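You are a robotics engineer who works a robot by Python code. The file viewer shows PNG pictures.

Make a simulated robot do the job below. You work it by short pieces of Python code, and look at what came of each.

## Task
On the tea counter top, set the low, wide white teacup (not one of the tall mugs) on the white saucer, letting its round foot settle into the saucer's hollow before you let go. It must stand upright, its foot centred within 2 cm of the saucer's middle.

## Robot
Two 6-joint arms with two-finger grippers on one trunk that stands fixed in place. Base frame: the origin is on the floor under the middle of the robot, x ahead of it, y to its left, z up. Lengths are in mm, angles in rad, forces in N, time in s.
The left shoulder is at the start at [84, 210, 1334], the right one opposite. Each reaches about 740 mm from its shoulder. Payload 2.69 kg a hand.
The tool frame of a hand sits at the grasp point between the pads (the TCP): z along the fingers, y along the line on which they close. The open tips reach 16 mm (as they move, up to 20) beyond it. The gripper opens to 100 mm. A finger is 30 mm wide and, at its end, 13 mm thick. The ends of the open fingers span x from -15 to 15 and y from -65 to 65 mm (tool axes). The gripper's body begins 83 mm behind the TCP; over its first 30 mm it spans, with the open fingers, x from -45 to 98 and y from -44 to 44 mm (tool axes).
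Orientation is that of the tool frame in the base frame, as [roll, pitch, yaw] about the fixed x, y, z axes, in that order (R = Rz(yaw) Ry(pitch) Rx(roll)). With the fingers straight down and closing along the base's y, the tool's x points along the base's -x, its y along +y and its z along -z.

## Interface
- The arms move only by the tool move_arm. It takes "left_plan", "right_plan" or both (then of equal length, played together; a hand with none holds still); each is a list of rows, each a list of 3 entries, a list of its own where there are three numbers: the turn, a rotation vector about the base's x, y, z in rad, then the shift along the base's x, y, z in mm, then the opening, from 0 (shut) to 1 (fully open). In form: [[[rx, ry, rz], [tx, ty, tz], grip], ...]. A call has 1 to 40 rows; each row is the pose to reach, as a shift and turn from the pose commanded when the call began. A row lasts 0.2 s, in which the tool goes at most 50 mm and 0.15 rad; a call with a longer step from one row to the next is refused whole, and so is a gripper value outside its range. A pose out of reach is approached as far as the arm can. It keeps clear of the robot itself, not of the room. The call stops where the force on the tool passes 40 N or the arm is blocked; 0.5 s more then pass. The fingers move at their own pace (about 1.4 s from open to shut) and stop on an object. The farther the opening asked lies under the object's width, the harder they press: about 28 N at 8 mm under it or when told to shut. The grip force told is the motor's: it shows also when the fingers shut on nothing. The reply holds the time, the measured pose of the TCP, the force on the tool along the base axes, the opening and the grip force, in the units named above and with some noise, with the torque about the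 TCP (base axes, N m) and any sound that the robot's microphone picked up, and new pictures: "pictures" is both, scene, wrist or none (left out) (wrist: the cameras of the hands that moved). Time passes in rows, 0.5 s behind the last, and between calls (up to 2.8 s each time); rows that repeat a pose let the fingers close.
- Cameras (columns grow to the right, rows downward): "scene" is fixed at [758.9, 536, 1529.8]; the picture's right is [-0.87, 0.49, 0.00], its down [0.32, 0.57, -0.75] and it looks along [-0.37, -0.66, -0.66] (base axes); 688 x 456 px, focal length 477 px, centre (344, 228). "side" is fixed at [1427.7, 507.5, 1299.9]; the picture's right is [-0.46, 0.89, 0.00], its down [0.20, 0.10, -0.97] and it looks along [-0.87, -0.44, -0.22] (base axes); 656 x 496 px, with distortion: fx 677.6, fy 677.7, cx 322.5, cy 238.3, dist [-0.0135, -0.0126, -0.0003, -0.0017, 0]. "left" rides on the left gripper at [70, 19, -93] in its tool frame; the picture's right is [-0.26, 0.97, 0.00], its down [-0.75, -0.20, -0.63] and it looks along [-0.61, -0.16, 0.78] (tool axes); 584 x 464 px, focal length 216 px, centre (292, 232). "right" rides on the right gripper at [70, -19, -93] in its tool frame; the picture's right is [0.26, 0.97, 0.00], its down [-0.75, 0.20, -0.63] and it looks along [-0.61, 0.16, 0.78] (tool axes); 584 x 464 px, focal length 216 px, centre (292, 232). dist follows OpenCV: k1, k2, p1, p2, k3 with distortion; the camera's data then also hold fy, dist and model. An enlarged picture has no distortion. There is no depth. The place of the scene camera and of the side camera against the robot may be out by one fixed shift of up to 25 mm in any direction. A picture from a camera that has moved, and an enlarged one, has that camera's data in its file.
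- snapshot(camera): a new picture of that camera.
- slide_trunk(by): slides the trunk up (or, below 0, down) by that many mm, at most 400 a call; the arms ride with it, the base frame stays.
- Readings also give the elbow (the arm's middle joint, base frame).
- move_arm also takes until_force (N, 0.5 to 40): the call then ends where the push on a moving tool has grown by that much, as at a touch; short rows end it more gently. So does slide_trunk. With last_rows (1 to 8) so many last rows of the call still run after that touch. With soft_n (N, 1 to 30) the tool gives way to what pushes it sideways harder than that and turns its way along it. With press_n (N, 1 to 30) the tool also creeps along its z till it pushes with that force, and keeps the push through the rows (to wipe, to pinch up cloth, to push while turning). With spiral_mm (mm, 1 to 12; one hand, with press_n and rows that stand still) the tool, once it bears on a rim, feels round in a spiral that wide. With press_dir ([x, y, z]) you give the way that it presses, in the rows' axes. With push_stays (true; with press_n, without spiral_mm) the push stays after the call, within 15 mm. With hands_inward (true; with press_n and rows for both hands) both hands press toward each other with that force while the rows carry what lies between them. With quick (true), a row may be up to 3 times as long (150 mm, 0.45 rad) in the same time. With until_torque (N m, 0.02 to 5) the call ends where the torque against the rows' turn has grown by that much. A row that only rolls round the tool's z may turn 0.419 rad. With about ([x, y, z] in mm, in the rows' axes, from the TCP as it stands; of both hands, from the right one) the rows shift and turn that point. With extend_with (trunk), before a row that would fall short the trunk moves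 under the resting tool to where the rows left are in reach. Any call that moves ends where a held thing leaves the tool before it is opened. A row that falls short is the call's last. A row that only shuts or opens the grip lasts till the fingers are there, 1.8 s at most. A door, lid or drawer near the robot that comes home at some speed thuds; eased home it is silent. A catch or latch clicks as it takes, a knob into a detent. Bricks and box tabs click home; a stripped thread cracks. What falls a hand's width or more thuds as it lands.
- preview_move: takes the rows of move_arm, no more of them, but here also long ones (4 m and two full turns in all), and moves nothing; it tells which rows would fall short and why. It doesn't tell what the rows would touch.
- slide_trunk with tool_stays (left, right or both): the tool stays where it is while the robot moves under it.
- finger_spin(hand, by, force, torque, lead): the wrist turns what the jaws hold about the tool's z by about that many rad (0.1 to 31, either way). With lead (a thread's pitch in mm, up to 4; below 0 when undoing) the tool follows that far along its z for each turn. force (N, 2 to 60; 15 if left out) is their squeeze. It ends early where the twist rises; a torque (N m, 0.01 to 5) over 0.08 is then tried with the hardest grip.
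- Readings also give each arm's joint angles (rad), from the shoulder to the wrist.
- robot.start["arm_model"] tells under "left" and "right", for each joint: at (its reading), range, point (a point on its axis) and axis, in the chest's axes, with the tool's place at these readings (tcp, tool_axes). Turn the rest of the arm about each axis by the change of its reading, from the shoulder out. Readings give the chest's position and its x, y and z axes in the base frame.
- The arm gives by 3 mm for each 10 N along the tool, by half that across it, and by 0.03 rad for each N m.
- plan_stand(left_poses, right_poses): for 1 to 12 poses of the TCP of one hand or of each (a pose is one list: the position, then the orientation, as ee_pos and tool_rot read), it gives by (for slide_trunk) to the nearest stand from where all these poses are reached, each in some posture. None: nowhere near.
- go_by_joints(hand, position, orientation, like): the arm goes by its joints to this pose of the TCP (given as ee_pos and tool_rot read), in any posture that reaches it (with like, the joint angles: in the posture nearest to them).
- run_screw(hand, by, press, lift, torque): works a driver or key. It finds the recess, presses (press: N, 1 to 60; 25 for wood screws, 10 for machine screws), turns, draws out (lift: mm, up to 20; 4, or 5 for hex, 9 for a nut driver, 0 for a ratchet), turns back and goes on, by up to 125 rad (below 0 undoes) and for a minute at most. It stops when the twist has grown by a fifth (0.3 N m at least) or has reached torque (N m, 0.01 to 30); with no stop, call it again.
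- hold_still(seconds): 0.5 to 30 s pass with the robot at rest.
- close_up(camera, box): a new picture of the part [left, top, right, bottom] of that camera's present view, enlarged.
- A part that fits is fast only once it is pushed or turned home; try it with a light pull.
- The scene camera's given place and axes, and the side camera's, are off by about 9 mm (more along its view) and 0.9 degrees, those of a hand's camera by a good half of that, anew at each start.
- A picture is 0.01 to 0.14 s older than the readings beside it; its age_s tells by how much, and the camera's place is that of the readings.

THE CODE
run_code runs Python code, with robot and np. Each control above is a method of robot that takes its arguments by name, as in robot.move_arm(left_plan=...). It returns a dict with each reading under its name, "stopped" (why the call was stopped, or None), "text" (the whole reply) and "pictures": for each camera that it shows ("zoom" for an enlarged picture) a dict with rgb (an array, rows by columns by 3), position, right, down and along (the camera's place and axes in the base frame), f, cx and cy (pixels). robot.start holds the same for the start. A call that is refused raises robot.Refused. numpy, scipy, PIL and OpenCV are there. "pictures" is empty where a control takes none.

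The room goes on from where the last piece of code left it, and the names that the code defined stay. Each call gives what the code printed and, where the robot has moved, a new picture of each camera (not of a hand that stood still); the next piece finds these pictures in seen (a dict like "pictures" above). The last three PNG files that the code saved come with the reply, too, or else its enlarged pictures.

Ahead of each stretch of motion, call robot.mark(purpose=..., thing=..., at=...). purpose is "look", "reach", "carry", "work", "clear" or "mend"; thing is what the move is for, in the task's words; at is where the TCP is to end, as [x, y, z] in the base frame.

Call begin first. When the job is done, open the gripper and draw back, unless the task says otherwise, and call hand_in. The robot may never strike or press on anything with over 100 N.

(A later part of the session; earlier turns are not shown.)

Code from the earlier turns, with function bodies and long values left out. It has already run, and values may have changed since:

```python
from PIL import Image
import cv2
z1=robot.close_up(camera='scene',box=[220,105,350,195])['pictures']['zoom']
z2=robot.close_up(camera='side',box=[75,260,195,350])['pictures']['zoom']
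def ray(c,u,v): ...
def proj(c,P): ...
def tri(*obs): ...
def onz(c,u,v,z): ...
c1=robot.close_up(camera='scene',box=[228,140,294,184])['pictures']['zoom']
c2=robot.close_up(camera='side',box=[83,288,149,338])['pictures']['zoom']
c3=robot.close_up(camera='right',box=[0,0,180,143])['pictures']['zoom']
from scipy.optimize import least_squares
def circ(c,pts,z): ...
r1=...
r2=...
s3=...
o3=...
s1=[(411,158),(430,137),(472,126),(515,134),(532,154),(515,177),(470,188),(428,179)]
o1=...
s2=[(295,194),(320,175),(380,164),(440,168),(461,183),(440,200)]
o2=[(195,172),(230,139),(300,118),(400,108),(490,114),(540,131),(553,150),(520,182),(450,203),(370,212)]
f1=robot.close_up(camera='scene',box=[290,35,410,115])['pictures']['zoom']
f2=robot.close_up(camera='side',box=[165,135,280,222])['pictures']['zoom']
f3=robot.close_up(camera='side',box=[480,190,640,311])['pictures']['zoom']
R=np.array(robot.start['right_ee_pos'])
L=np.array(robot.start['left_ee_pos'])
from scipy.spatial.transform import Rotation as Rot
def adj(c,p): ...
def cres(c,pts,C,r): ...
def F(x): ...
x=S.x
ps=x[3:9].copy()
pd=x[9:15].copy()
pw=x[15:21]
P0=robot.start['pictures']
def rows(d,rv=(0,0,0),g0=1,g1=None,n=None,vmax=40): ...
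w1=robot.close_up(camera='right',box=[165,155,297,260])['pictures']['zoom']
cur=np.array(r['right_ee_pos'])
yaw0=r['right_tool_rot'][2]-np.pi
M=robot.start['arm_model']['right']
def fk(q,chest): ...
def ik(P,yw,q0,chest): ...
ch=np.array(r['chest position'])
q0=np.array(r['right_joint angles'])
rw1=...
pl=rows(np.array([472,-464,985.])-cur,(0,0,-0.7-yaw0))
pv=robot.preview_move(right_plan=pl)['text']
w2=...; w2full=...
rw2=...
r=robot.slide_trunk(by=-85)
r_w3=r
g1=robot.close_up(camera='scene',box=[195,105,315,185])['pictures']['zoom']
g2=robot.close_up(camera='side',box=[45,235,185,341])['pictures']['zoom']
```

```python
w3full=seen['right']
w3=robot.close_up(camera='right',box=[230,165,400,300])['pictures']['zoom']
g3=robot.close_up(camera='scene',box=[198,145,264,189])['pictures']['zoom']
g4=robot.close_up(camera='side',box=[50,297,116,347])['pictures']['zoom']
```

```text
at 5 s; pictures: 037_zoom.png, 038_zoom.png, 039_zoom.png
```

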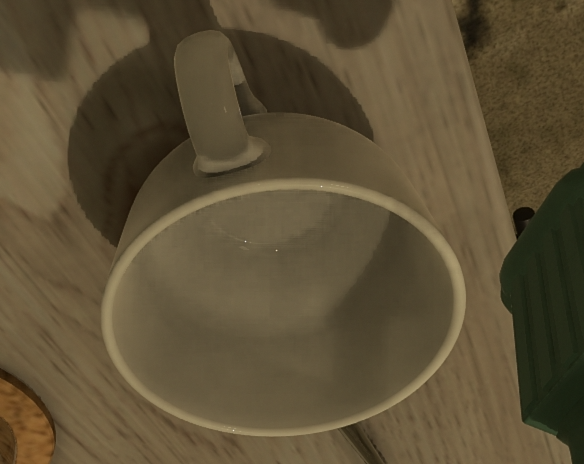

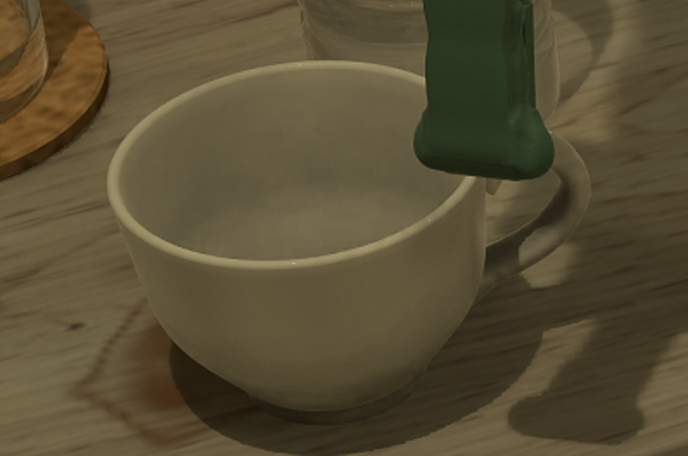

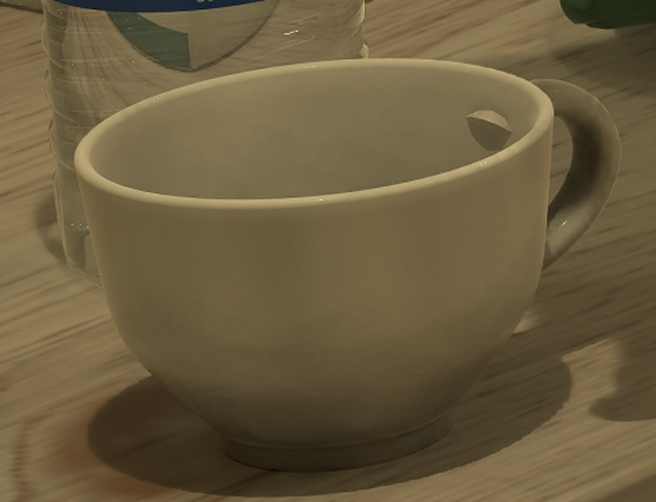

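```python
rw3=[(101,320),(112,270),(150,226),(210,194),(290,178),(360,186),(420,214),(456,255),(466,298),(453,348),(412,394),(350,424),(275,436),(205,427),(148,400),(113,362)]
r3=[(108,186),(122,144),(170,99),(240,70),(325,60),(400,69),(465,200),(400,245),(290,271),(200,262),(135,232)]
r4=[(75,160),(100,121),(170,87),(270,66),(380,58),(470,64),(535,85),(554,110),(520,153),(440,186),(320,207),(210,211),(115,194)]
for z in (858,864,870):print(z,circ(w3,rw3,z),circ(adj(g3,ps),r3,z),circ(adj(g4,pd),r4,z))
pL=robot.close_up(camera='right',box=[120,150,260,261])['pictures']['zoom']
pR=robot.close_up(camera='right',box=[335,195,475,306])['pictures']['zoom']
pB=robot.close_up(camera='right',box=[60,330,540,464])['pictures']['zoom']
```

```text
858 (array([ 541.5, -476.1,   47.8]), 0.28) (array([ 532.6, -490.7,   45.5]), 0.55) (array([ 521.5, -496.7,   46.1]), 1.02)
864 (array([ 535.4, -474.1,   45.7]), 0.27) (array([ 534.7, -481.6,   45.1]), 0.55) (array([ 534.2, -483. ,   45.4]), 1.0)
870 (array([ 529.4, -472.1,   43.6]), 0.26) (array([ 536.9, -472.4,   44.7]), 0.54) (array([ 546.9, -469.2,   44.8]), 0.99)
at 5 s; pictures: 040_zoom.png, 041_zoom.png, 042_zoom.png
```

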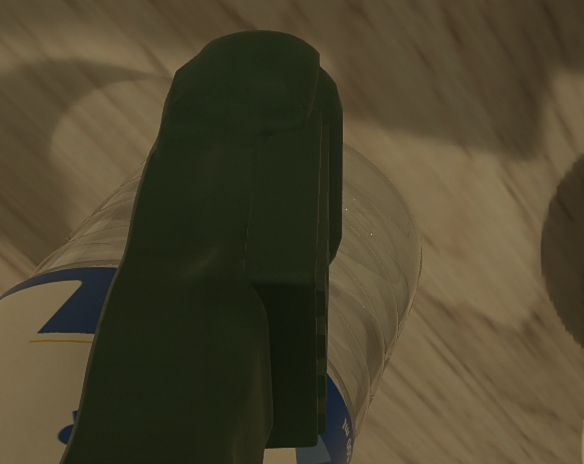

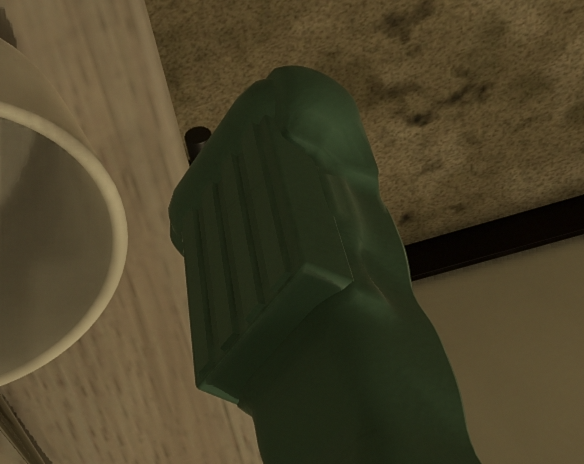

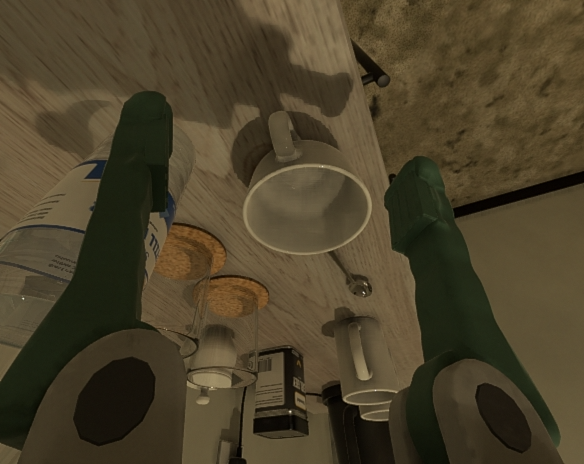

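```python
Ct=np.array([[0.2568,0.9665,0],[-0.7511,0.1995,-0.6294],[-0.6082,0.1617,0.777]]).T  # cam axes in tool
def toolR(c): return np.stack([c['right'],c['down'],c['along']],1)@np.linalg.inv(Ct)
def adjw(c,p):
    T=toolR(c);return adj(c,np.r_[T@p[:3],T@p[3:]])
T3=Rot.from_euler('xyz',r_w3['right_tool_rot']).as_matrix();P3=np.array(r_w3['right_ee_pos'])
print(T3.T@(pL['position']-P3))
def F2(x):
    sh=x[:3];ps=x[3:9].copy();pd=x[9:15].copy();pw=x[15:21]
    pri=[sh/14,ps[:3]/6,ps[3:]/.01,pd[:3]/6,pd[3:]/.01,pw[:3]/3,pw[3:]/.006]
    ps[:3]+=sh;pd[:3]+=sh
    cup=x[21:25];w=x[25:29];o=x[29:31];cup2=np.r_[x[34:36],cup[2]]
    r=[cres(adj(c1,ps),r1,cup[:3],cup[3])/.001,cres(adj(c2,pd),r2,cup[:3],cup[3])/.001,
       cres(adjw(w1,pw),rw1,cup[:3],cup[3])/.004,cres(adjw(w2,pw),rw2,cup[:3],cup[3])/.004,cres(adjw(w3,pw),rw3,cup2,cup[3])/.004,
       cres(adj(g3,ps),r3,cup2,cup[3])/.001,cres(adj(g4,pd),r4,cup2,cup[3])/.001,
       cres(adjw(c3,pw),s3,w[:3],w[3])/.003,cres(adj(z1,ps),s1,w[:3],w[3])/.001,cres(adj(z2,pd),s2,w[:3],w[3])/.001,
       cres(adjw(c3,pw),o3,[*w[:2],o[0]],o[1])/.004,cres(adj(z1,ps),o1,[*w[:2],o[0]],o[1])/.001,cres(adj(z2,pd),o2,[*w[:2],o[0]],o[1])/.001]
    for c,p,T,ob in((f1,ps,R,[(274,296),(421,413)]),(f2,pd,R,[(195,410),(453,435)]),(f3,pd,L,[(132,380),(510,428)])):
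        for s,uv in zip((-1,1),ob):
            r.append((proj(adj(c,p),T+[0,s*58,-10])-uv)/c['f']/.002)
    for c,p,s,uv in((g1,ps,1,(284,309)),(g1,ps,-1,(371,170)),(g2,pd,1,(330,287))):
        r.append((proj(adj(c,p),P3+T3@[0,s*58,10])-uv)/c['f']/.001)
    r.append((proj(adj(z1,ps),x[31:34])-[217,120])/z1['f']/.001)
    r.append((proj(adjw(c3,pw),x[31:34])-[95,413])/c3['f']/.003)
    r.append((proj(adjw(w2full,pw),x[31:34])-[86,133])/w2full['f']/.005)
    a=x[36:39];b=x[39:42]
    for c,sx,sy,uv in((pL,1,-1,(322,283)),(pL,-1,-1,(320,444)),(pR,1,1,(305,265)),(pR,-1,1,(197,386))):
        r.append((proj(adjw(c,pw),P3+T3@(a*[sx,sy,1]))-uv)/c['f']/.005)
    for sy,uv in((-1,(114,400)),(1,(503,418))):
        r.append((proj(adjw(pB,pw),P3+T3@(b*[1,sy,1]))-uv)/pB['f']/.01)
    return np.concatenate(pri+r)
x2=np.r_[x,535,-478,12,44,-20,18,30,-75];x2[15:21]=0
S=least_squares(F2,x2,x_scale=np.r_[[1]*6,[.001]*3,[1]*3,[.001]*3,[1]*3,[.001]*3,[1]*21])
x2=S.x
print(S.cost,x2[:15],'\nwrist',x2[15:21],'\ncup',x2[21:25],'cup2',x2[34:36],'well',x2[25:29],'outer',x2[29:31],'box',x2[31:34],'pad',x2[36:39],'piv',x2[39:42])
print(np.sqrt(np.diag(np.linalg.inv(S.jac.T@S.jac)))[21:])
ps=x2[3:9].copy();ps[:3]+=x2[:3];pd=x2[9:15].copy();pd[:3]+=x2[:3];pw=x2[15:21]
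z=x2[23];print(circ(adjw(w3,pw),rw3,z),circ(adj(g3,ps),r3,z),circ(adj(g4,pd),r4,z))
print('handle',tri((adj(g3,ps),591,185),(adj(g4,pd),621,150)))
for z in (795,800,805):
    print(z,'foot',circ(adj(g4,pd),[(224,454),(260,468),(320,472),(380,463),(430,445),(451,424)],z),circ(adj(g3,ps),[(252,403),(280,419),(330,424),(380,415),(415,391)],z))
ch=np.array(r['chest position']);q0=np.array(r['right_joint angles'])
for dz in (0,-20,-45):
  for P in ([535,-478,900],[535,-478,855]):
    print(dz,P,ik(np.array(P),-.75,q0,ch+[0,0,dz]))
```

```text
[ 71.092 -18.957 -92.818]
30.744145514801662 [  9.116 -12.266  -8.578   6.566   0.369   3.444   0.013   0.002  -0.001
  -4.891  -2.622  -5.02    0.005   0.008  -0.001] 
wrist [-8.39  -3.878  7.442 -0.014  0.003 -0.002] 
cup [ 473.377 -463.59   861.366   44.343] cup2 [ 535.977 -479.226] well [ 263.023 -569.521  806.677   34.496] outer [819.896  75.414] box [ 371.009 -683.631  802.115] pad [ 10.445  43.632 -20.979] piv [ 10.975  33.408 -75.746]
[0.621 0.468 0.799 0.186 0.795 1.026 1.216 0.222 1.155 0.352 1.03  1.911
 1.965 0.746 0.497 0.318 0.579 1.27  1.05  0.765 1.065]
(array([ 536. , -479.1,   44.2]), 0.18) (array([ 535.5, -479.5,   44.8]), 0.43) (array([ 535.7, -480.2,   45.3]), 0.91)
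handle (array([ 468.756, -467.892,  839.752]), [0.3, 0.3])
795 foot (array([ 527.3, -489.5,   21.6]), 0.18) (array([ 534.2, -487.2,   22.9]), 0.26)
800 foot (array([ 536.5, -479.5,   21.4]), 0.18) (array([ 535.9, -480.3,   22.8]), 0.26)
805 foot (array([ 545.7, -469.5,   21.2]), 0.17) (array([ 537.5, -473.3,   22.6]), 0.26)
0 [535, -478, 900] (array([ 1.014,  0.796, -0.   ,  0.079, -2.599,  1.305, -3.02 ]), np.float64(102.68))
0 [535, -478, 855] (array([ 0.94 ,  0.756,  0.   ,  0.074, -2.566,  1.201, -3.022]), np.float64(345.34))
-20 [535, -478, 900] (array([ 1.048,  0.814, -0.   ,  0.082, -2.615,  1.35 , -3.019]), np.float64(49.74))
-20 [535, -478, 855] (array([ 0.973,  0.774,  0.   ,  0.076, -2.58 ,  1.247, -3.021]), np.float64(212.27))
-45 [535, -478, 900] (array([ 1.092,  0.835,  0.   ,  0.085, -2.635,  1.406, -3.019]), np.float64(14.38))
-45 [535, -478, 855] (array([ 1.014,  0.796, -0.   ,  0.079, -2.599,  1.305, -3.02 ]), np.float64(102.68))
at 5 s; pictures: none, as the robot has not moved
```

```python
print('bottle cap',tri((adj(seen['side'],pd),65,221),(adj(P0['scene'],ps),228,80)))
print('bottle body',tri((adj(g2,pd),110,220),(adj(z1,ps),96,120)))
for dz in (-130,-160,-190):
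  for P,yw in (([471,-463,901],-.7),([536,-479,900],-.7),([536,-479,852],-.7),([440,-460,895],-.7),([263,-570,895],-.7),([263,-570,856],-.7)):
    q,c=ik(np.array(P),yw,q0,ch+[0,0,dz]);print(dz,P,q,c,np.round(fk(q,ch+[0,0,dz])[2][3]))
print(robot.plan_stand(right_poses=[[536,-479,852,-3.1416,0,2.44],[536,-479,900,-3.1416,0,2.44],[263,-570,856,-3.1416,0,2.44]])['text'])
```

```text
bottle cap (array([ 472.862, -577.75 , 1016.515]), [1.2, 1.2])
bottle body (array([ 473.979, -577.176,  886.805]), [2.6, 2.6])
-130 [471, -463, 901] [ 0.718  1.032 -0.     1.023 -2.292  1.94  -2.716] 0.0 [ 244. -437. 1038.]
-130 [536, -479, 900] [ 1.152  0.909  0.     0.286 -2.656  1.673 -3.019] 0.0 [ 314. -387. 1105.]
-130 [536, -479, 852] [ 1.159  0.867  0.     0.091 -2.668  1.485 -3.07 ] 0.95 [ 320. -377. 1101.]
-130 [440, -460, 895] [ 0.575  1.098  0.     1.194 -2.154  1.934 -2.62 ] 0.0 [ 212. -453. 1031.]
-130 [263, -570, 895] [-0.633  1.861  0.     1.239 -1.04   1.146 -3.001] 155.97 [  79. -491. 1184.]
-130 [263, -570, 856] [-0.745  1.846  0.     1.319 -1.026  0.98  -2.99 ] 0.0 [  72. -492. 1180.]
-160 [471, -463, 901] [ 0.775  1.061  0.     1.025 -2.287  2.005 -2.714] 0.0 [ 248. -438. 1023.]
-160 [536, -479, 900] [ 1.2    0.931  0.     0.309 -2.675  1.742 -3.017] 0.0 [ 314. -388. 1089.]
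-160 [536, -479, 852] [ 1.142  0.893  0.     0.238 -2.655  1.616 -3.031] 0.0 [ 315. -384. 1071.]
-160 [440, -460, 895] [ 0.631  1.132 -0.     1.197 -2.134  1.998 -2.613] 0.0 [ 217. -456. 1016.]
-160 [263, -570, 895] [-0.529  1.868 -0.     1.173 -1.07   1.285 -3.009] 390.88 [  83. -490. 1157.]
-160 [263, -570, 856] [-0.663  1.859  0.     1.258 -1.033  1.104 -3.   ] 98.02 [  77. -491. 1153.]
-190 [471, -463, 901] [ 0.842  1.085 -0.     1.015 -2.294  2.069 -2.721] 0.0 [ 254. -438. 1010.]
-190 [536, -479, 900] [ 1.279  0.949  0.     0.276 -2.718  1.783 -3.032] 0.0 [ 315. -386. 1080.]
-190 [536, -479, 852] [ 1.167  0.918  0.     0.302 -2.661  1.704 -3.016] 0.0 [ 313. -388. 1050.]
-190 [440, -460, 895] [ 0.696  1.16   0.     1.187 -2.127  2.064 -2.613] 0.0 [ 223. -456. 1001.]
-190 [263, -570, 895] [-0.416  1.876 -0.     1.106 -1.109  1.424 -3.018] 620.22 [  88. -489. 1131.]
-190 [263, -570, 856] [-0.561  1.866  0.     1.192 -1.06   1.243 -3.006] 317.11 [  82. -491. 1126.]
by: None
at 5 s; pictures: scene, side
```

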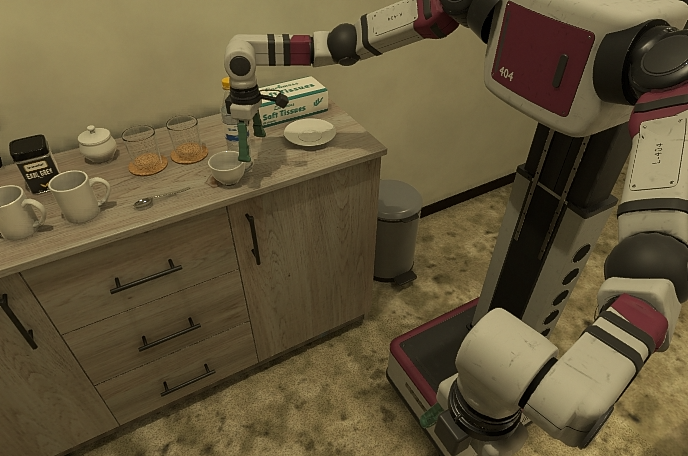

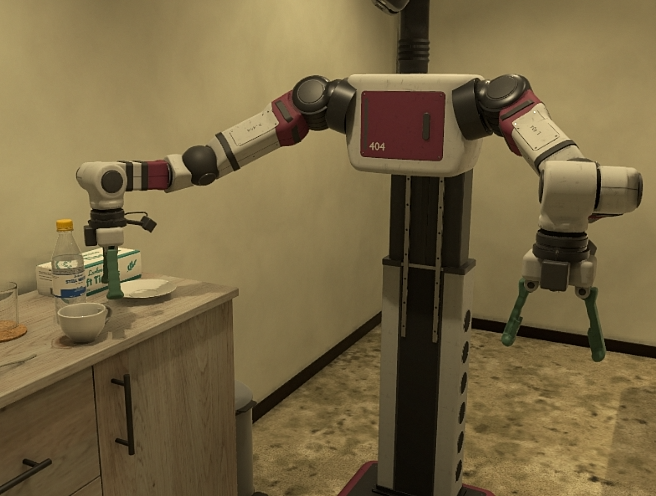

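```python
def ori(yw,t): return Rot.from_euler('z',yw).as_matrix()@Rot.from_euler('y',-t).as_matrix()@np.diag([-1,1,-1.])
def ik2(P,Rt,q0,chest):
    def f(q):
        p,Rm,_=fk(q,chest);return np.r_[p-P,300*Rot.from_matrix(Rm@Rt.T).as_rotvec(),q[2]]
    s=least_squares(f,q0);return s.x,round(s.cost,2)
cmdP=np.array([472,-464,900.]);cmdR=ori(-.7,0)
for t in (.25,.3,.35):
  print(t,ori(-.7,t)[:,2])
  wp=(([536,-479,900],-.7),([536,-479,850],-.7),([536,-479,890],-.7),([440,-460,895],-.7),([263,-570,895],-.8),([263,-570,852],-.8))
  for P,yw in wp:
    q,c=ik2(np.array(P),ori(yw,t),q0,ch);print(P,q,c)
  pl=[[list(Rot.from_matrix(ori(yw,t)@cmdR.T).as_rotvec()),list(np.array(P)-cmdP),1] for P,yw in wp]
  print(robot.preview_move(right_plan=pl)['text'])
```

```text
0.25 [ 0.189 -0.159 -0.969]
[536, -479, 900] [ 0.691  0.802  0.     0.719 -2.56   1.356 -2.816] 0.0
[536, -479, 850] [ 0.731  0.736  0.     0.466 -2.586  1.149 -2.899] 0.0
[536, -479, 890] [ 0.692  0.789 -0.     0.682 -2.566  1.321 -2.828] 0.0
[440, -460, 895] [ 0.268  0.937  0.     1.355 -2.369  1.491 -2.54 ] 0.0
[263, -570, 895] [-0.518  1.453 -0.     1.433 -1.724  0.856 -2.578] 0.0
[263, -570, 852] [-0.405  1.269  0.     1.341 -1.88   0.909 -2.643] 0.0
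every row is in reach
0.3 [ 0.226 -0.19  -0.955]
[536, -479, 900] [ 0.641  0.804  0.     0.814 -2.568  1.343 -2.77 ] 0.0
[536, -479, 850] [ 0.663  0.737  0.     0.6   -2.598  1.155 -2.838] 0.0
[536, -479, 890] [ 0.641  0.791 -0.     0.78  -2.575  1.31  -2.781] 0.0
[440, -460, 895] [ 0.238  0.94   0.     1.408 -2.395  1.46  -2.505] 0.0
[263, -570, 895] [-0.557  1.471  0.     1.476 -1.77   0.787 -2.507] 0.0
[263, -570, 852] [-0.438  1.277 -0.     1.384 -1.926  0.85  -2.581] 0.0
every row is in reach
0.35 [ 0.262 -0.221 -0.939]
[536, -479, 900] [ 0.597  0.805 -0.     0.896 -2.582  1.325 -2.728] 0.0
[536, -479, 850] [ 0.609  0.736  0.     0.703 -2.616  1.147 -2.787] 0.0
[536, -479, 890] [ 0.595  0.791 -0.     0.865 -2.59   1.293 -2.737] 0.0
[440, -460, 895] [ 0.209  0.941 -0.     1.459 -2.427  1.429 -2.47 ] 0.0
[263, -570, 895] [-0.59   1.488 -0.     1.517 -1.833  0.725 -2.424] 0.0
[263, -570, 852] [-0.467  1.284  0.     1.426 -1.983  0.797 -2.512] 0.0
every row is in reach
at 5 s; pictures: scene, side
```

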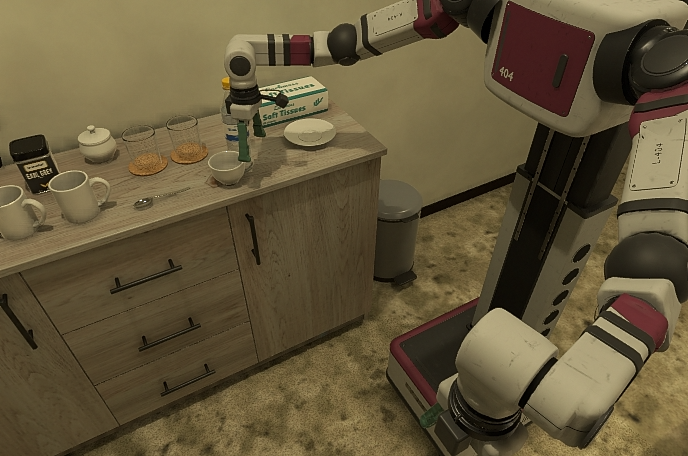

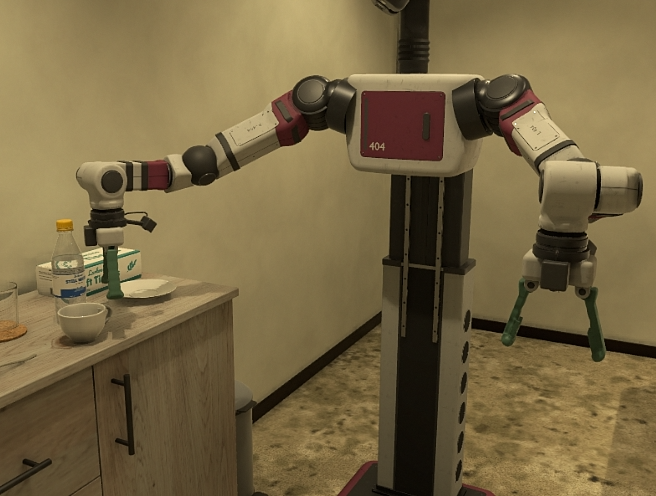

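```python
def go(P,Rt=None,g0=1,g1=None,n=None,vmax=40,**kw):
    global cmdP,cmdR
    if Rt is None:Rt=cmdR
    pl=rows(np.array(P)-cmdP,Rot.from_matrix(Rt@cmdR.T).as_rotvec(),g0,g1,n,vmax)
    pv=robot.preview_move(right_plan=pl)['text']
    assert 'fall short' not in pv,pv
    r=robot.move_arm(right_plan=pl,**kw)
    cmdP=np.array(P,float);cmdR=Rt
    print('\n'.join(l for l in r['text'].split('\n') if not l.startswith('left')),r['stopped'])
    return r
robot.mark(purpose='reach',thing='white teacup',at=[536,-479,855])
r=go([535.5,-479,891],ori(-.7,.25),n=5)
w4=robot.close_up(camera='right',box=[200,120,400,279])['pictures']['zoom'];r_w4=r
g5=robot.close_up(camera='scene',box=[170,110,290,190])['pictures']['zoom']
g6=robot.close_up(camera='side',box=[20,245,160,351])['pictures']['zoom']
```

```text
time: 6.9
right_ee_pos: [535.3, -479.2, 891.4]
right_tool_rot: [-3.14, 0.25, 2.441]
right_wrist_force: [1.5, 0.7, 0.6]
right_moment: [-0.01, -0.01, 0.0]
right_width: 100.3
right_finger_force: 0.0
right_joint angles: [0.682, 0.792, 0.0, 0.709, -2.566, 1.335, -2.815]
right_elbow: [262.7, -391.5, 1117.6]
right joints allow a turn about the tool's z of: [5.76, -0.175]
trunk travel left (down, up): [-801.0, 139.0]
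chest position: [0.1, 0.2, 1243.3]
chest axes: [[1.0, 0.0001, -0.0001], [-0.0001, 1.0, -0.0001], [0.0001, 0.0001, 1.0]] None
at 7 s; pictures: scene, right, side, 051_zoom.png, 052_zoom.png, 053_zoom.png
```

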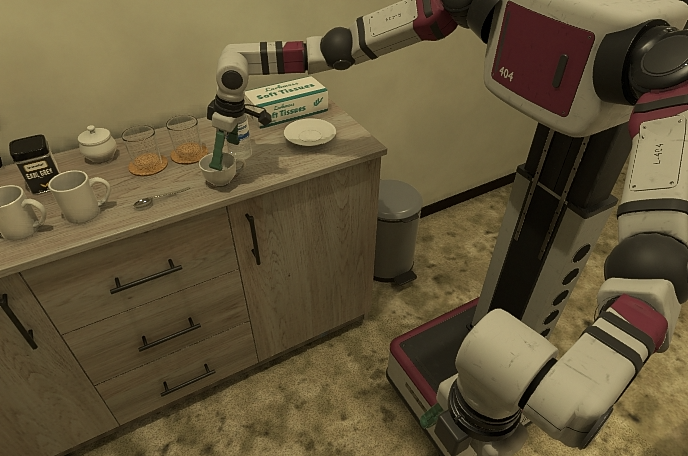

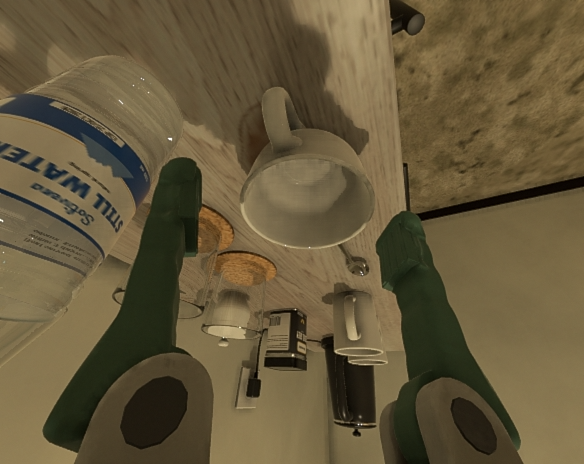

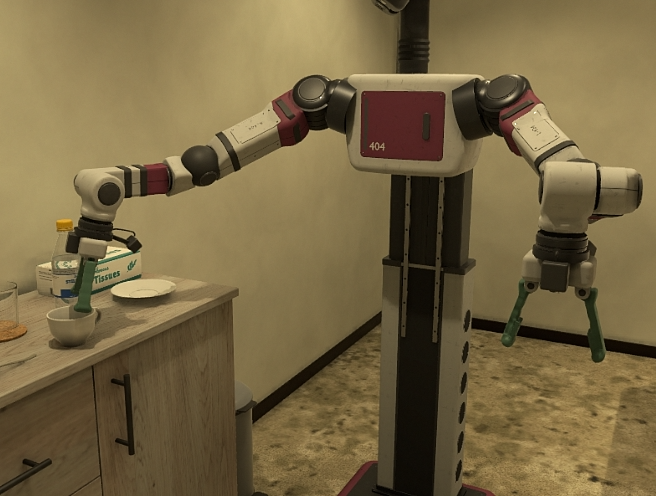

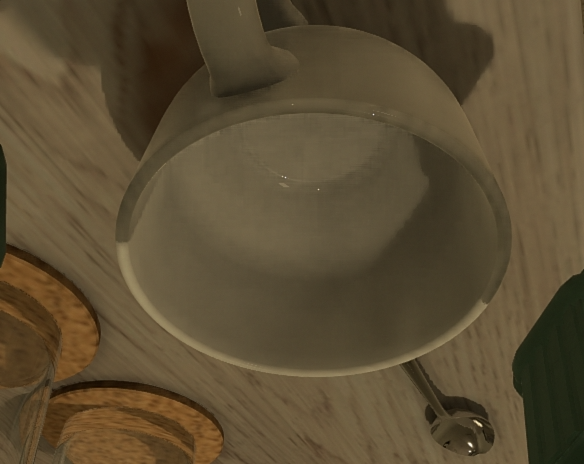

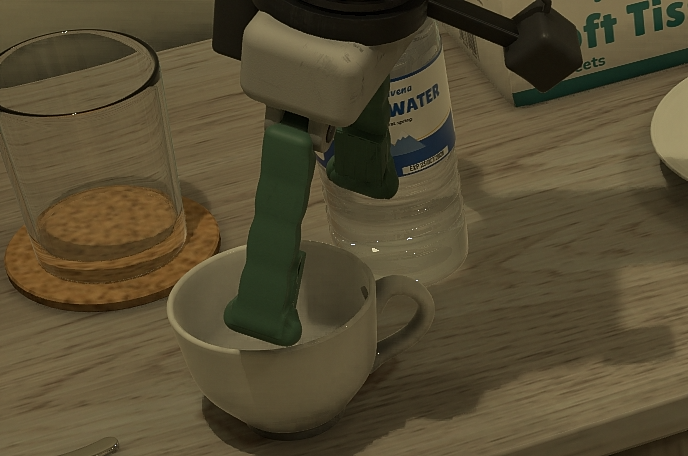

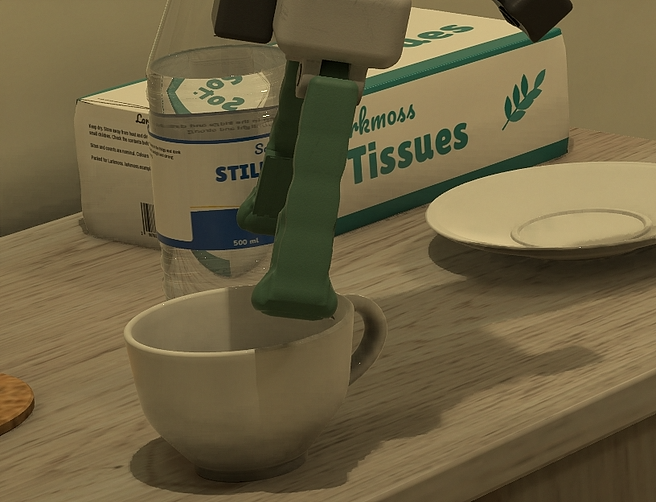

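```python
rw4=[(116,240),(126,195),(160,150),(220,116),(300,101),(380,109),(450,139),(495,182),(512,238),(498,292),(455,337),(395,366),(320,377),(245,369),(180,341),(132,293)]
r5=[(167,305),(180,275),(215,254),(310,241),(355,254),(377,285),(360,320),(320,343),(245,356),(195,342)]
r6=[(124,333),(145,309),(190,293),(240,286),(345,298),(354,310),(335,333),(290,349),(220,358),(160,354)]
for z in (858,861.4,865):print(z,circ(adjw(w4,pw),rw4,z),circ(adj(g5,ps),r5,z),circ(adj(g6,pd),r6,z))
print([c['age_s'] for c in (w4,g5,g6,seen['right'],seen['scene'],seen['side'])])
ims=[]
for i in range(6):
    c=robot.close_up(camera='scene',box=[185,148,251,192])['pictures']['zoom'];ims.append(c)
g=lambda c:cv2.cvtColor(c['rgb'],cv2.COLOR_RGB2GRAY).astype(np.float32)[250:440,130:560]
for c in ims: print(c['age_s'],cv2.phaseCorrelate(g(ims[0]),g(c))[0])
```

```text
858 (array([ 562.7, -487.3,   46.7]), 0.23) (array([ 556.4, -490.6,   44.9]), 0.62) (array([ 550.8, -492.7,   45.7]), 1.19)
861.4 (array([ 559.2, -485.8,   45.2]), 0.23) (array([ 557.5, -485.4,   44.7]), 0.61) (array([ 557.8, -484.9,   45.3]), 1.18)
865 (array([ 555.6, -484.2,   43.6]), 0.22) (array([ 558.7, -479.9,   44.4]), 0.61) (array([ 565.2, -476.6,   44.9]), 1.17)
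[0.034, 0.051, 0.039, 0.034, 0.051, 0.039]
0.051 (0.0, 0.0)
0.051 (0.006720916121935261, 0.008821960985059718)
0.051 (-0.002265170461754451, 0.007078885019225822)
0.051 (0.008837706607778273, -0.002235886692119493)
0.051 (-0.002820547774433635, -5.220375273040645e-05)
0.051 (0.008039485028888294, -0.003603779758933001)
at 7 s; pictures: 058_zoom.png, 059_zoom.png, 060_zoom.png
```

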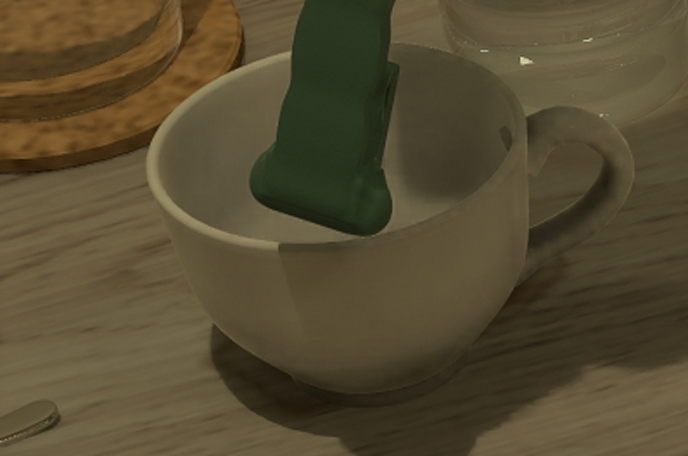

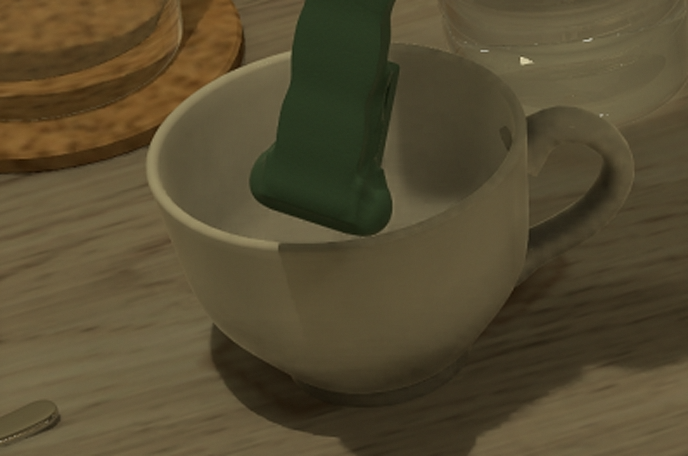

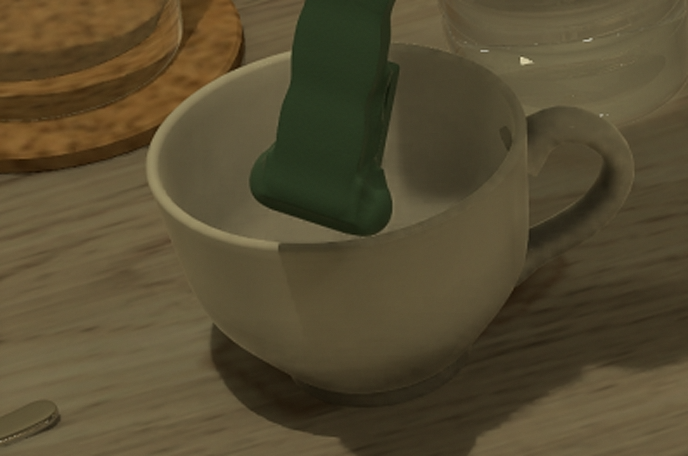

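```python
ok=None
for t in (.33,.36,.4):
  wp=(([558,-485,888],-.7),([558,-485,850],-.7),([558,-485,890],-.7),([440,-460,895],-.7),([263,-570,895],-.7),([263,-570,852],-.7))
  pl=[[list(Rot.from_matrix(ori(yw,t)@cmdR.T).as_rotvec()),list(np.array(P)-cmdP),1] for P,yw in wp]
  tx=robot.preview_move(right_plan=pl)['text'];q,c=ik2(np.array([558,-485,850]),ori(-.7,t),q0,ch);print(t,tx,q)
  if ok is None and 'fall short' not in tx and q[3]>.35: ok=t
tilt=ok
robot.mark(purpose='reach',thing='white teacup',at=[557,-485,855])
r=go([553,-481.2,887],ori(-.7,tilt),n=3)
w5=robot.close_up(camera='right',box=[200,110,400,269])['pictures']['zoom'];r_w5=r
c=robot.close_up(camera='scene',box=[185,148,251,192])['pictures']['zoom']
print(cv2.phaseCorrelate(g(ims[0]),g(c)))
def overlay(c,circs,name):
    im=c['rgb'].copy();th=np.linspace(0,2*np.pi,60)
    for C,rr in circs:
        for u,v in proj(c,np.stack([C[0]+rr*np.cos(th),C[1]+rr*np.sin(th),0*th+C[2]],1)):
            cv2.circle(im,(int(round(u)),int(round(v))),1,(255,0,0),-1)
    Image.fromarray(im).save(name)
overlay(adjw(w5,pw),[([558,-485.3,862],44.6)],'a.png');overlay(adj(c,ps),[([558,-485.3,862],44.6)],'b.png')
```

```text
0.33 every row is in reach [ 0.833  0.712  0.     0.262 -2.626  0.971 -2.946]
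0.36 every row is in reach [ 0.766  0.713  0.     0.401 -2.638  1.006 -2.888]
0.4 every row is in reach [ 0.706  0.712  0.     0.52  -2.655  1.019 -2.834]
time: 7.8
right_ee_pos: [553.3, -480.6, 887.7]
right_tool_rot: [-3.138, 0.359, 2.442]
right_wrist_force: [0.8, 1.0, 0.0]
right_moment: [-0.02, 0.0, 0.02]
right_width: 100.3
right_finger_force: 0.1
right_joint angles: [0.675, 0.764, 0.0, 0.723, -2.628, 1.229, -2.78]
right_elbow: [263.7, -390.3, 1109.5]
right joints allow a turn about the tool's z of: [5.76, -0.175]
trunk travel left (down, up): [-801.0, 139.0]
chest position: [0.2, 0.1, 1243.3]
chest axes: [[1.0, 0.0, -0.0003], [0.0, 1.0, 0.0], [0.0003, 0.0, 1.0]] None
((0.01906088048073684, -0.03535948174257442), 0.7384137576560915)
at 8 s; pictures: scene, right, side, a.png, b.png
```

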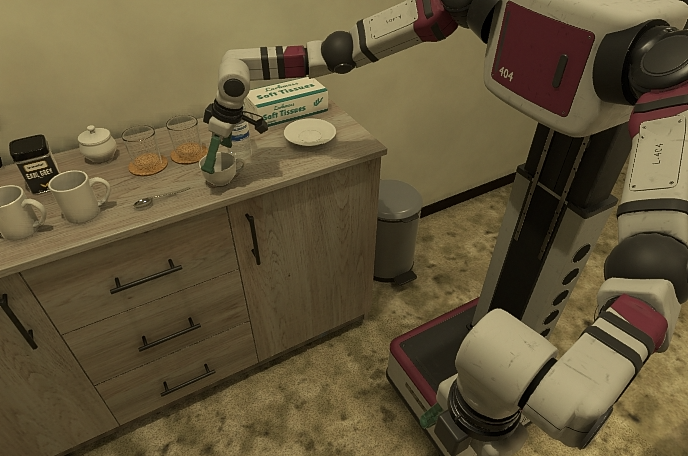

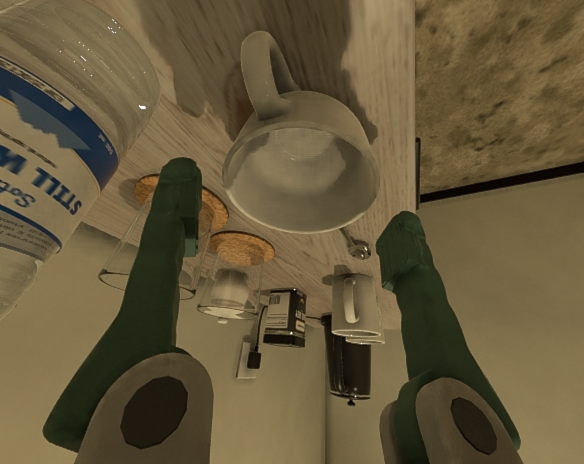

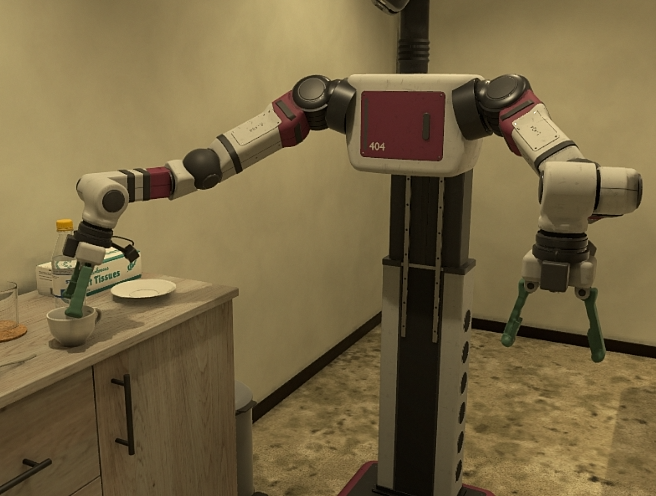

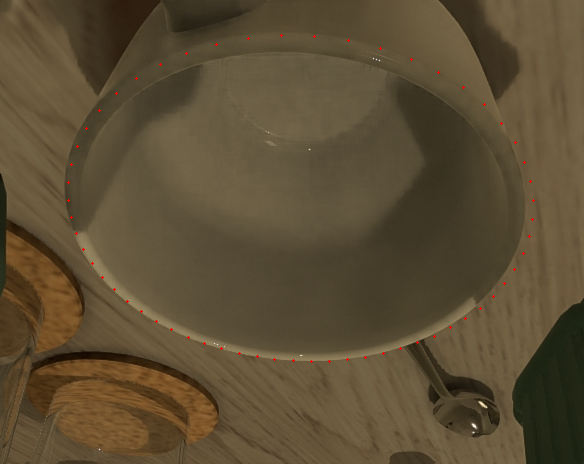

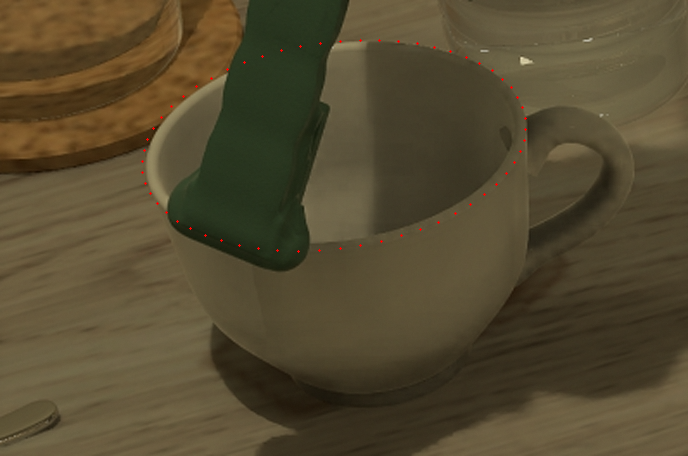

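```python
r=go([556.3,-485.8,853.5],n=4,until_force=6)
if r['stopped'] is None and abs(r['right_ee_pos'][2]-853.5)<3:
    r=robot.move_arm(right_plan=[[[0,0,0],[0,0,0],0.84]])
    print('\n'.join(l for l in r['text'].split('\n') if not l.startswith('left')))
r_g=r
g7=robot.close_up(camera='scene',box=[170,120,290,200])['pictures']['zoom']
g8=robot.close_up(camera='side',box=[20,265,140,356])['pictures']['zoom']
w6=robot.close_up(camera='right',box=[140,80,440,318])['pictures']['zoom']
```

```text
time: 9.7
right_ee_pos: [556.3, -485.7, 853.5]
right_tool_rot: [-3.137, 0.357, 2.44]
right_wrist_force: [0.2, -0.4, 0.6]
right_moment: [-0.01, 0.04, -0.03]
right_width: 100.3
right_finger_force: 0.1
right_joint angles: [0.738, 0.721, 0.0, 0.475, -2.639, 1.052, -2.861]
right_elbow: [283.3, -375.9, 1115.9]
right joints allow a turn about the tool's z of: [5.76, 0.0]
trunk travel left (down, up): [-801.0, 139.0]
chest position: [-0.0, 0.0, 1243.3]
chest axes: [[1.0, 0.0, -0.0001], [0.0, 1.0, 0.0001], [0.0001, -0.0001, 1.0]] None
time: 10.6
right_ee_pos: [556.5, -485.8, 853.2]
right_tool_rot: [-3.136, 0.359, 2.442]
right_wrist_force: [0.0, -0.3, -0.7]
right_mean force: [-0.08, 0.0, 0.07]
right_moment: [-0.01, 0.01, -0.03]
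right_width: 93.2
right_finger_force: 23.7
right_joint angles: [0.74, 0.721, 0.0, 0.471, -2.641, 1.051, -2.862]
right_elbow: [283.3, -375.9, 1115.9]
right joints allow a turn about the tool's z of: [5.76, 0.0]
trunk travel left (down, up): [-801.0, 139.0]
chest position: [0.2, 0.0, 1243.3]
chest axes: [[1.0, 0.0, -0.0002], [0.0, 1.0, 0.0001], [0.0002, -0.0001, 1.0]]
at 11 s; pictures: scene, right, side, 072_zoom.png, 073_zoom.png, 074_zoom.png
```

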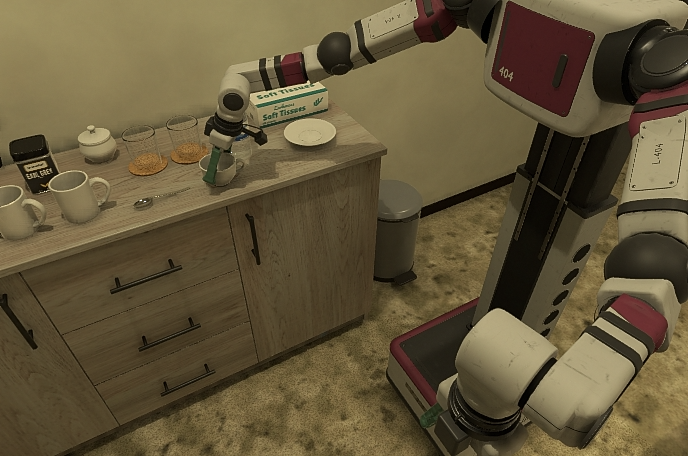

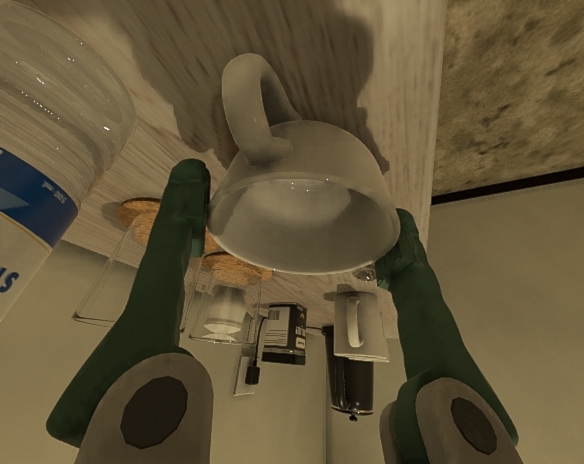

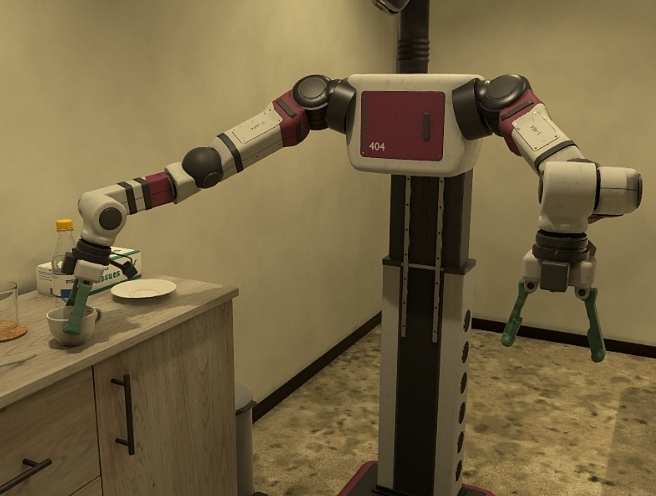

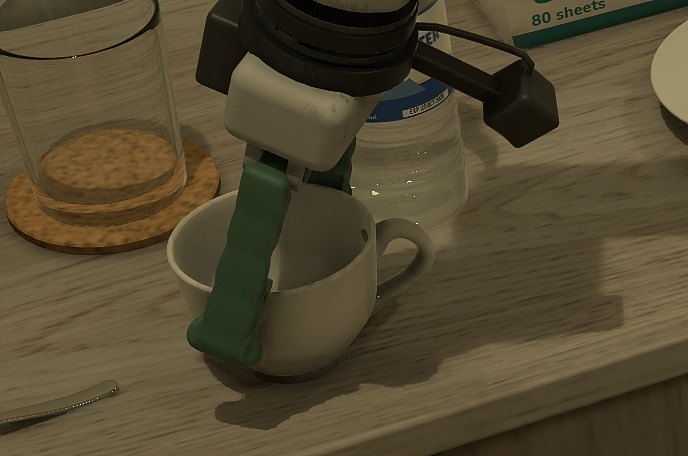

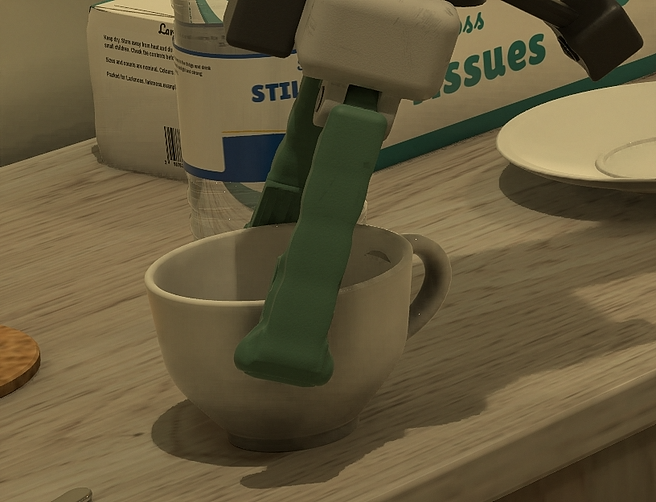

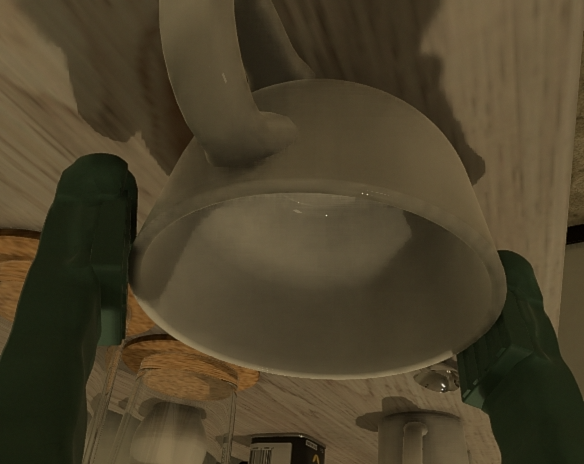

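```python
from scipy.interpolate import BSpline
cp=np.array([cmdP,[556,-485.5,885],[535,-465,902],[450,-445,902],[360,-480,902],[268,-564,904],[262,-569.3,880]])
k=3;kn=np.r_[[0]*k,np.linspace(0,1,len(cp)-k+1),[1]*k]
Pp=BSpline(kn,cp,k)(np.linspace(0,1,600));sl=np.r_[0,np.cumsum(np.linalg.norm(np.diff(Pp,axis=0),axis=1))]
n=20;t=np.arange(1,n+1)/n;ss=(3*t*t-2*t**3)*sl[-1]
W=np.stack([np.interp(ss,sl,Pp[:,i]) for i in range(3)],1)
dmin=np.linalg.norm(Pp[:,:2]-[473,-578],axis=1).min();print(sl[-1],dmin)
pl=[[[0,0,0],list(w-cmdP),.84] for w in W]
pv=robot.preview_move(right_plan=pl)['text'];print(pv)
if 'fall short' not in pv and dmin>115:
    robot.mark(purpose='carry',thing='white teacup',at=[262,-569,859])
    r=robot.move_arm(right_plan=pl);cmdP=W[-1].copy()
    print('\n'.join(l for l in r['text'].split('\n') if not l.startswith('left')),r['stopped'])
    h1=robot.close_up(camera='scene',box=[265,92,361,156])['pictures']['zoom']
    h2=robot.close_up(camera='side',box=[100,238,196,311])['pictures']['zoom']
    w7=robot.close_up(camera='right',box=[140,80,440,318])['pictures']['zoom']
```

```text
372.6696900763408 122.77165114661153
every row is in reach
time: 14.9
right_ee_pos: [261.2, -569.3, 882.3]
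right_tool_rot: [-3.14, 0.357, 2.441]
right_wrist_force: [-0.3, -0.3, -0.8]
right_moment: [-0.02, 0.01, -0.01]
right_width: 93.2
right_finger_force: 23.8
right_joint angles: [-0.588, 1.433, 0.0, 1.494, -1.833, 0.691, -2.573]
right_elbow: [13.8, -493.5, 1212.4]
right joints allow a turn about the tool's z of: [5.585, -0.349]
trunk travel left (down, up): [-801.0, 139.0]
chest position: [0.2, -0.2, 1243.3]
chest axes: [[1.0, 0.0, -0.0002], [0.0, 1.0, 0.0003], [0.0002, -0.0003, 1.0]] None
at 15 s; pictures: scene, right, side, 078_zoom.png, 079_zoom.png, 080_zoom.png
```

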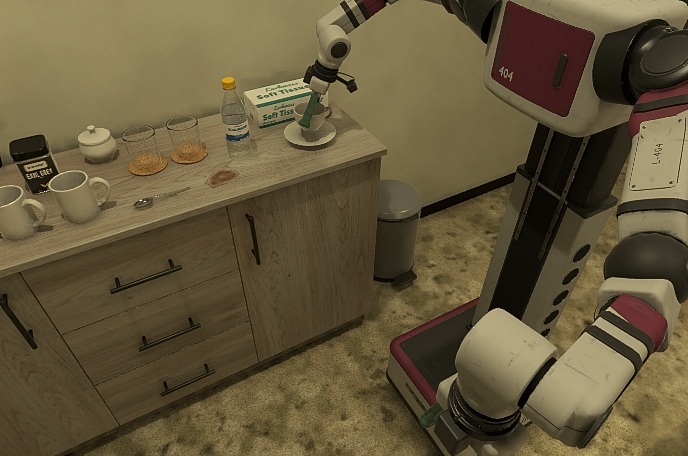

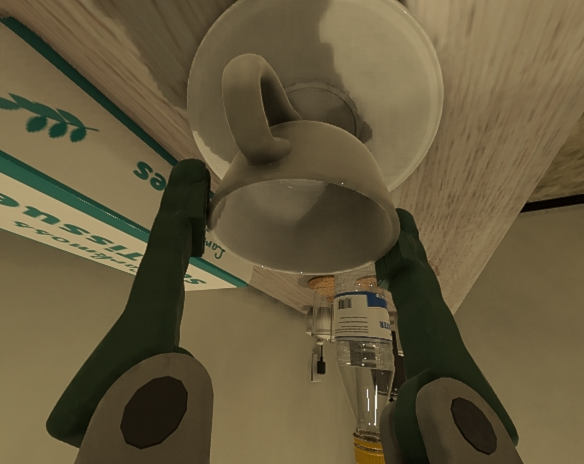

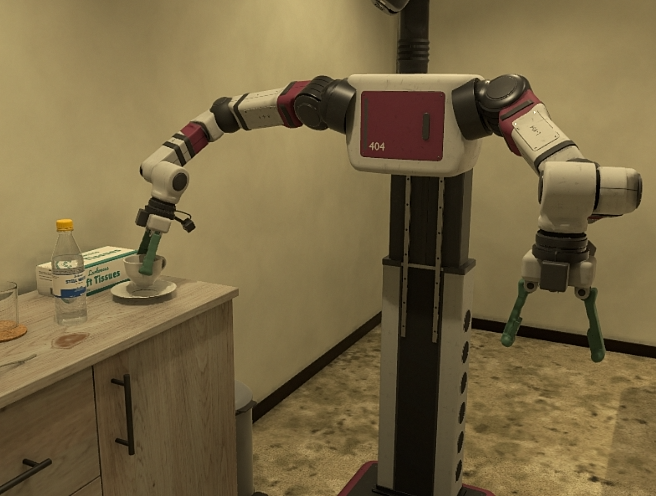

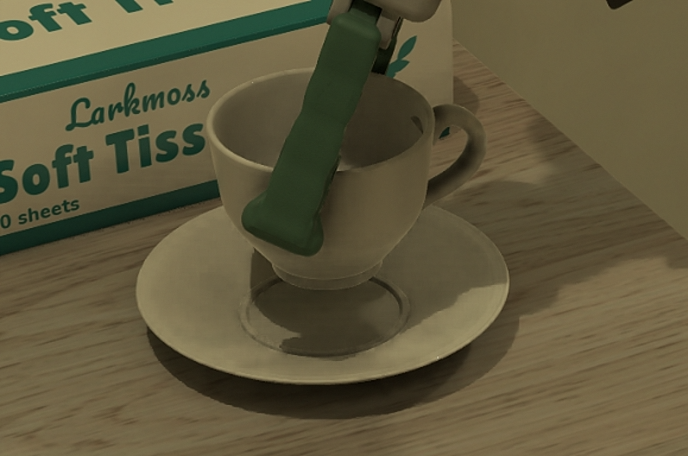

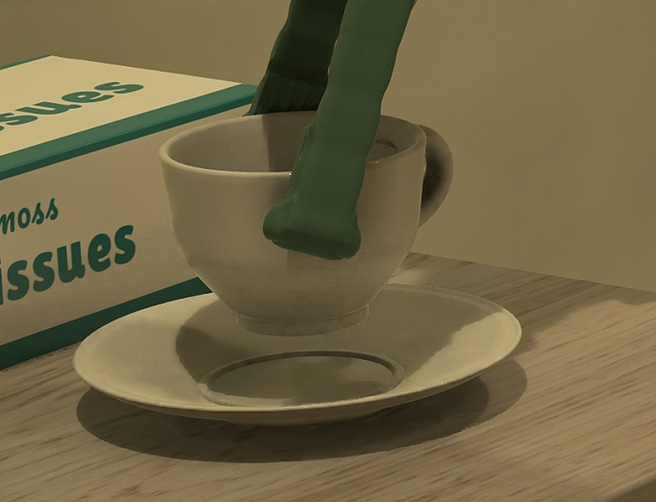

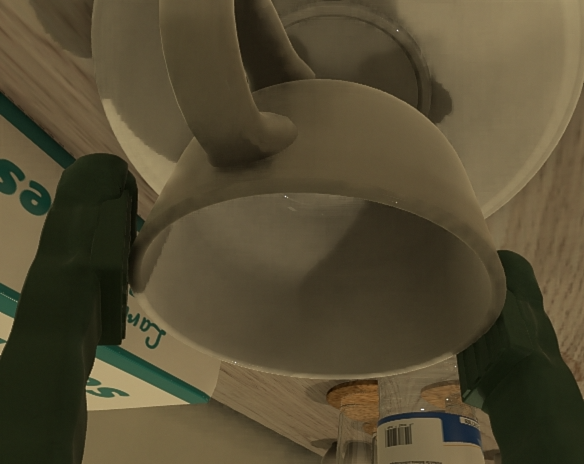

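```python
C=np.array(r['right_ee_pos'])+np.array([557.5,-485.8,861.6])-r_g['right_ee_pos']
print(C)
cs=[(C,44.6),(C-[0,0,61.5],22),([263,-569.5,806.7],34.5),([263,-569.5,820],75.4)]
overlay(adj(h1,ps),cs,'a.png');overlay(adj(h2,pd),cs,'b.png');overlay(adjw(seen['right'],pw),cs,'c.png')
```

```text
[ 262.2 -569.3  890.7]
at 15 s; pictures: a.png, b.png, c.png
```

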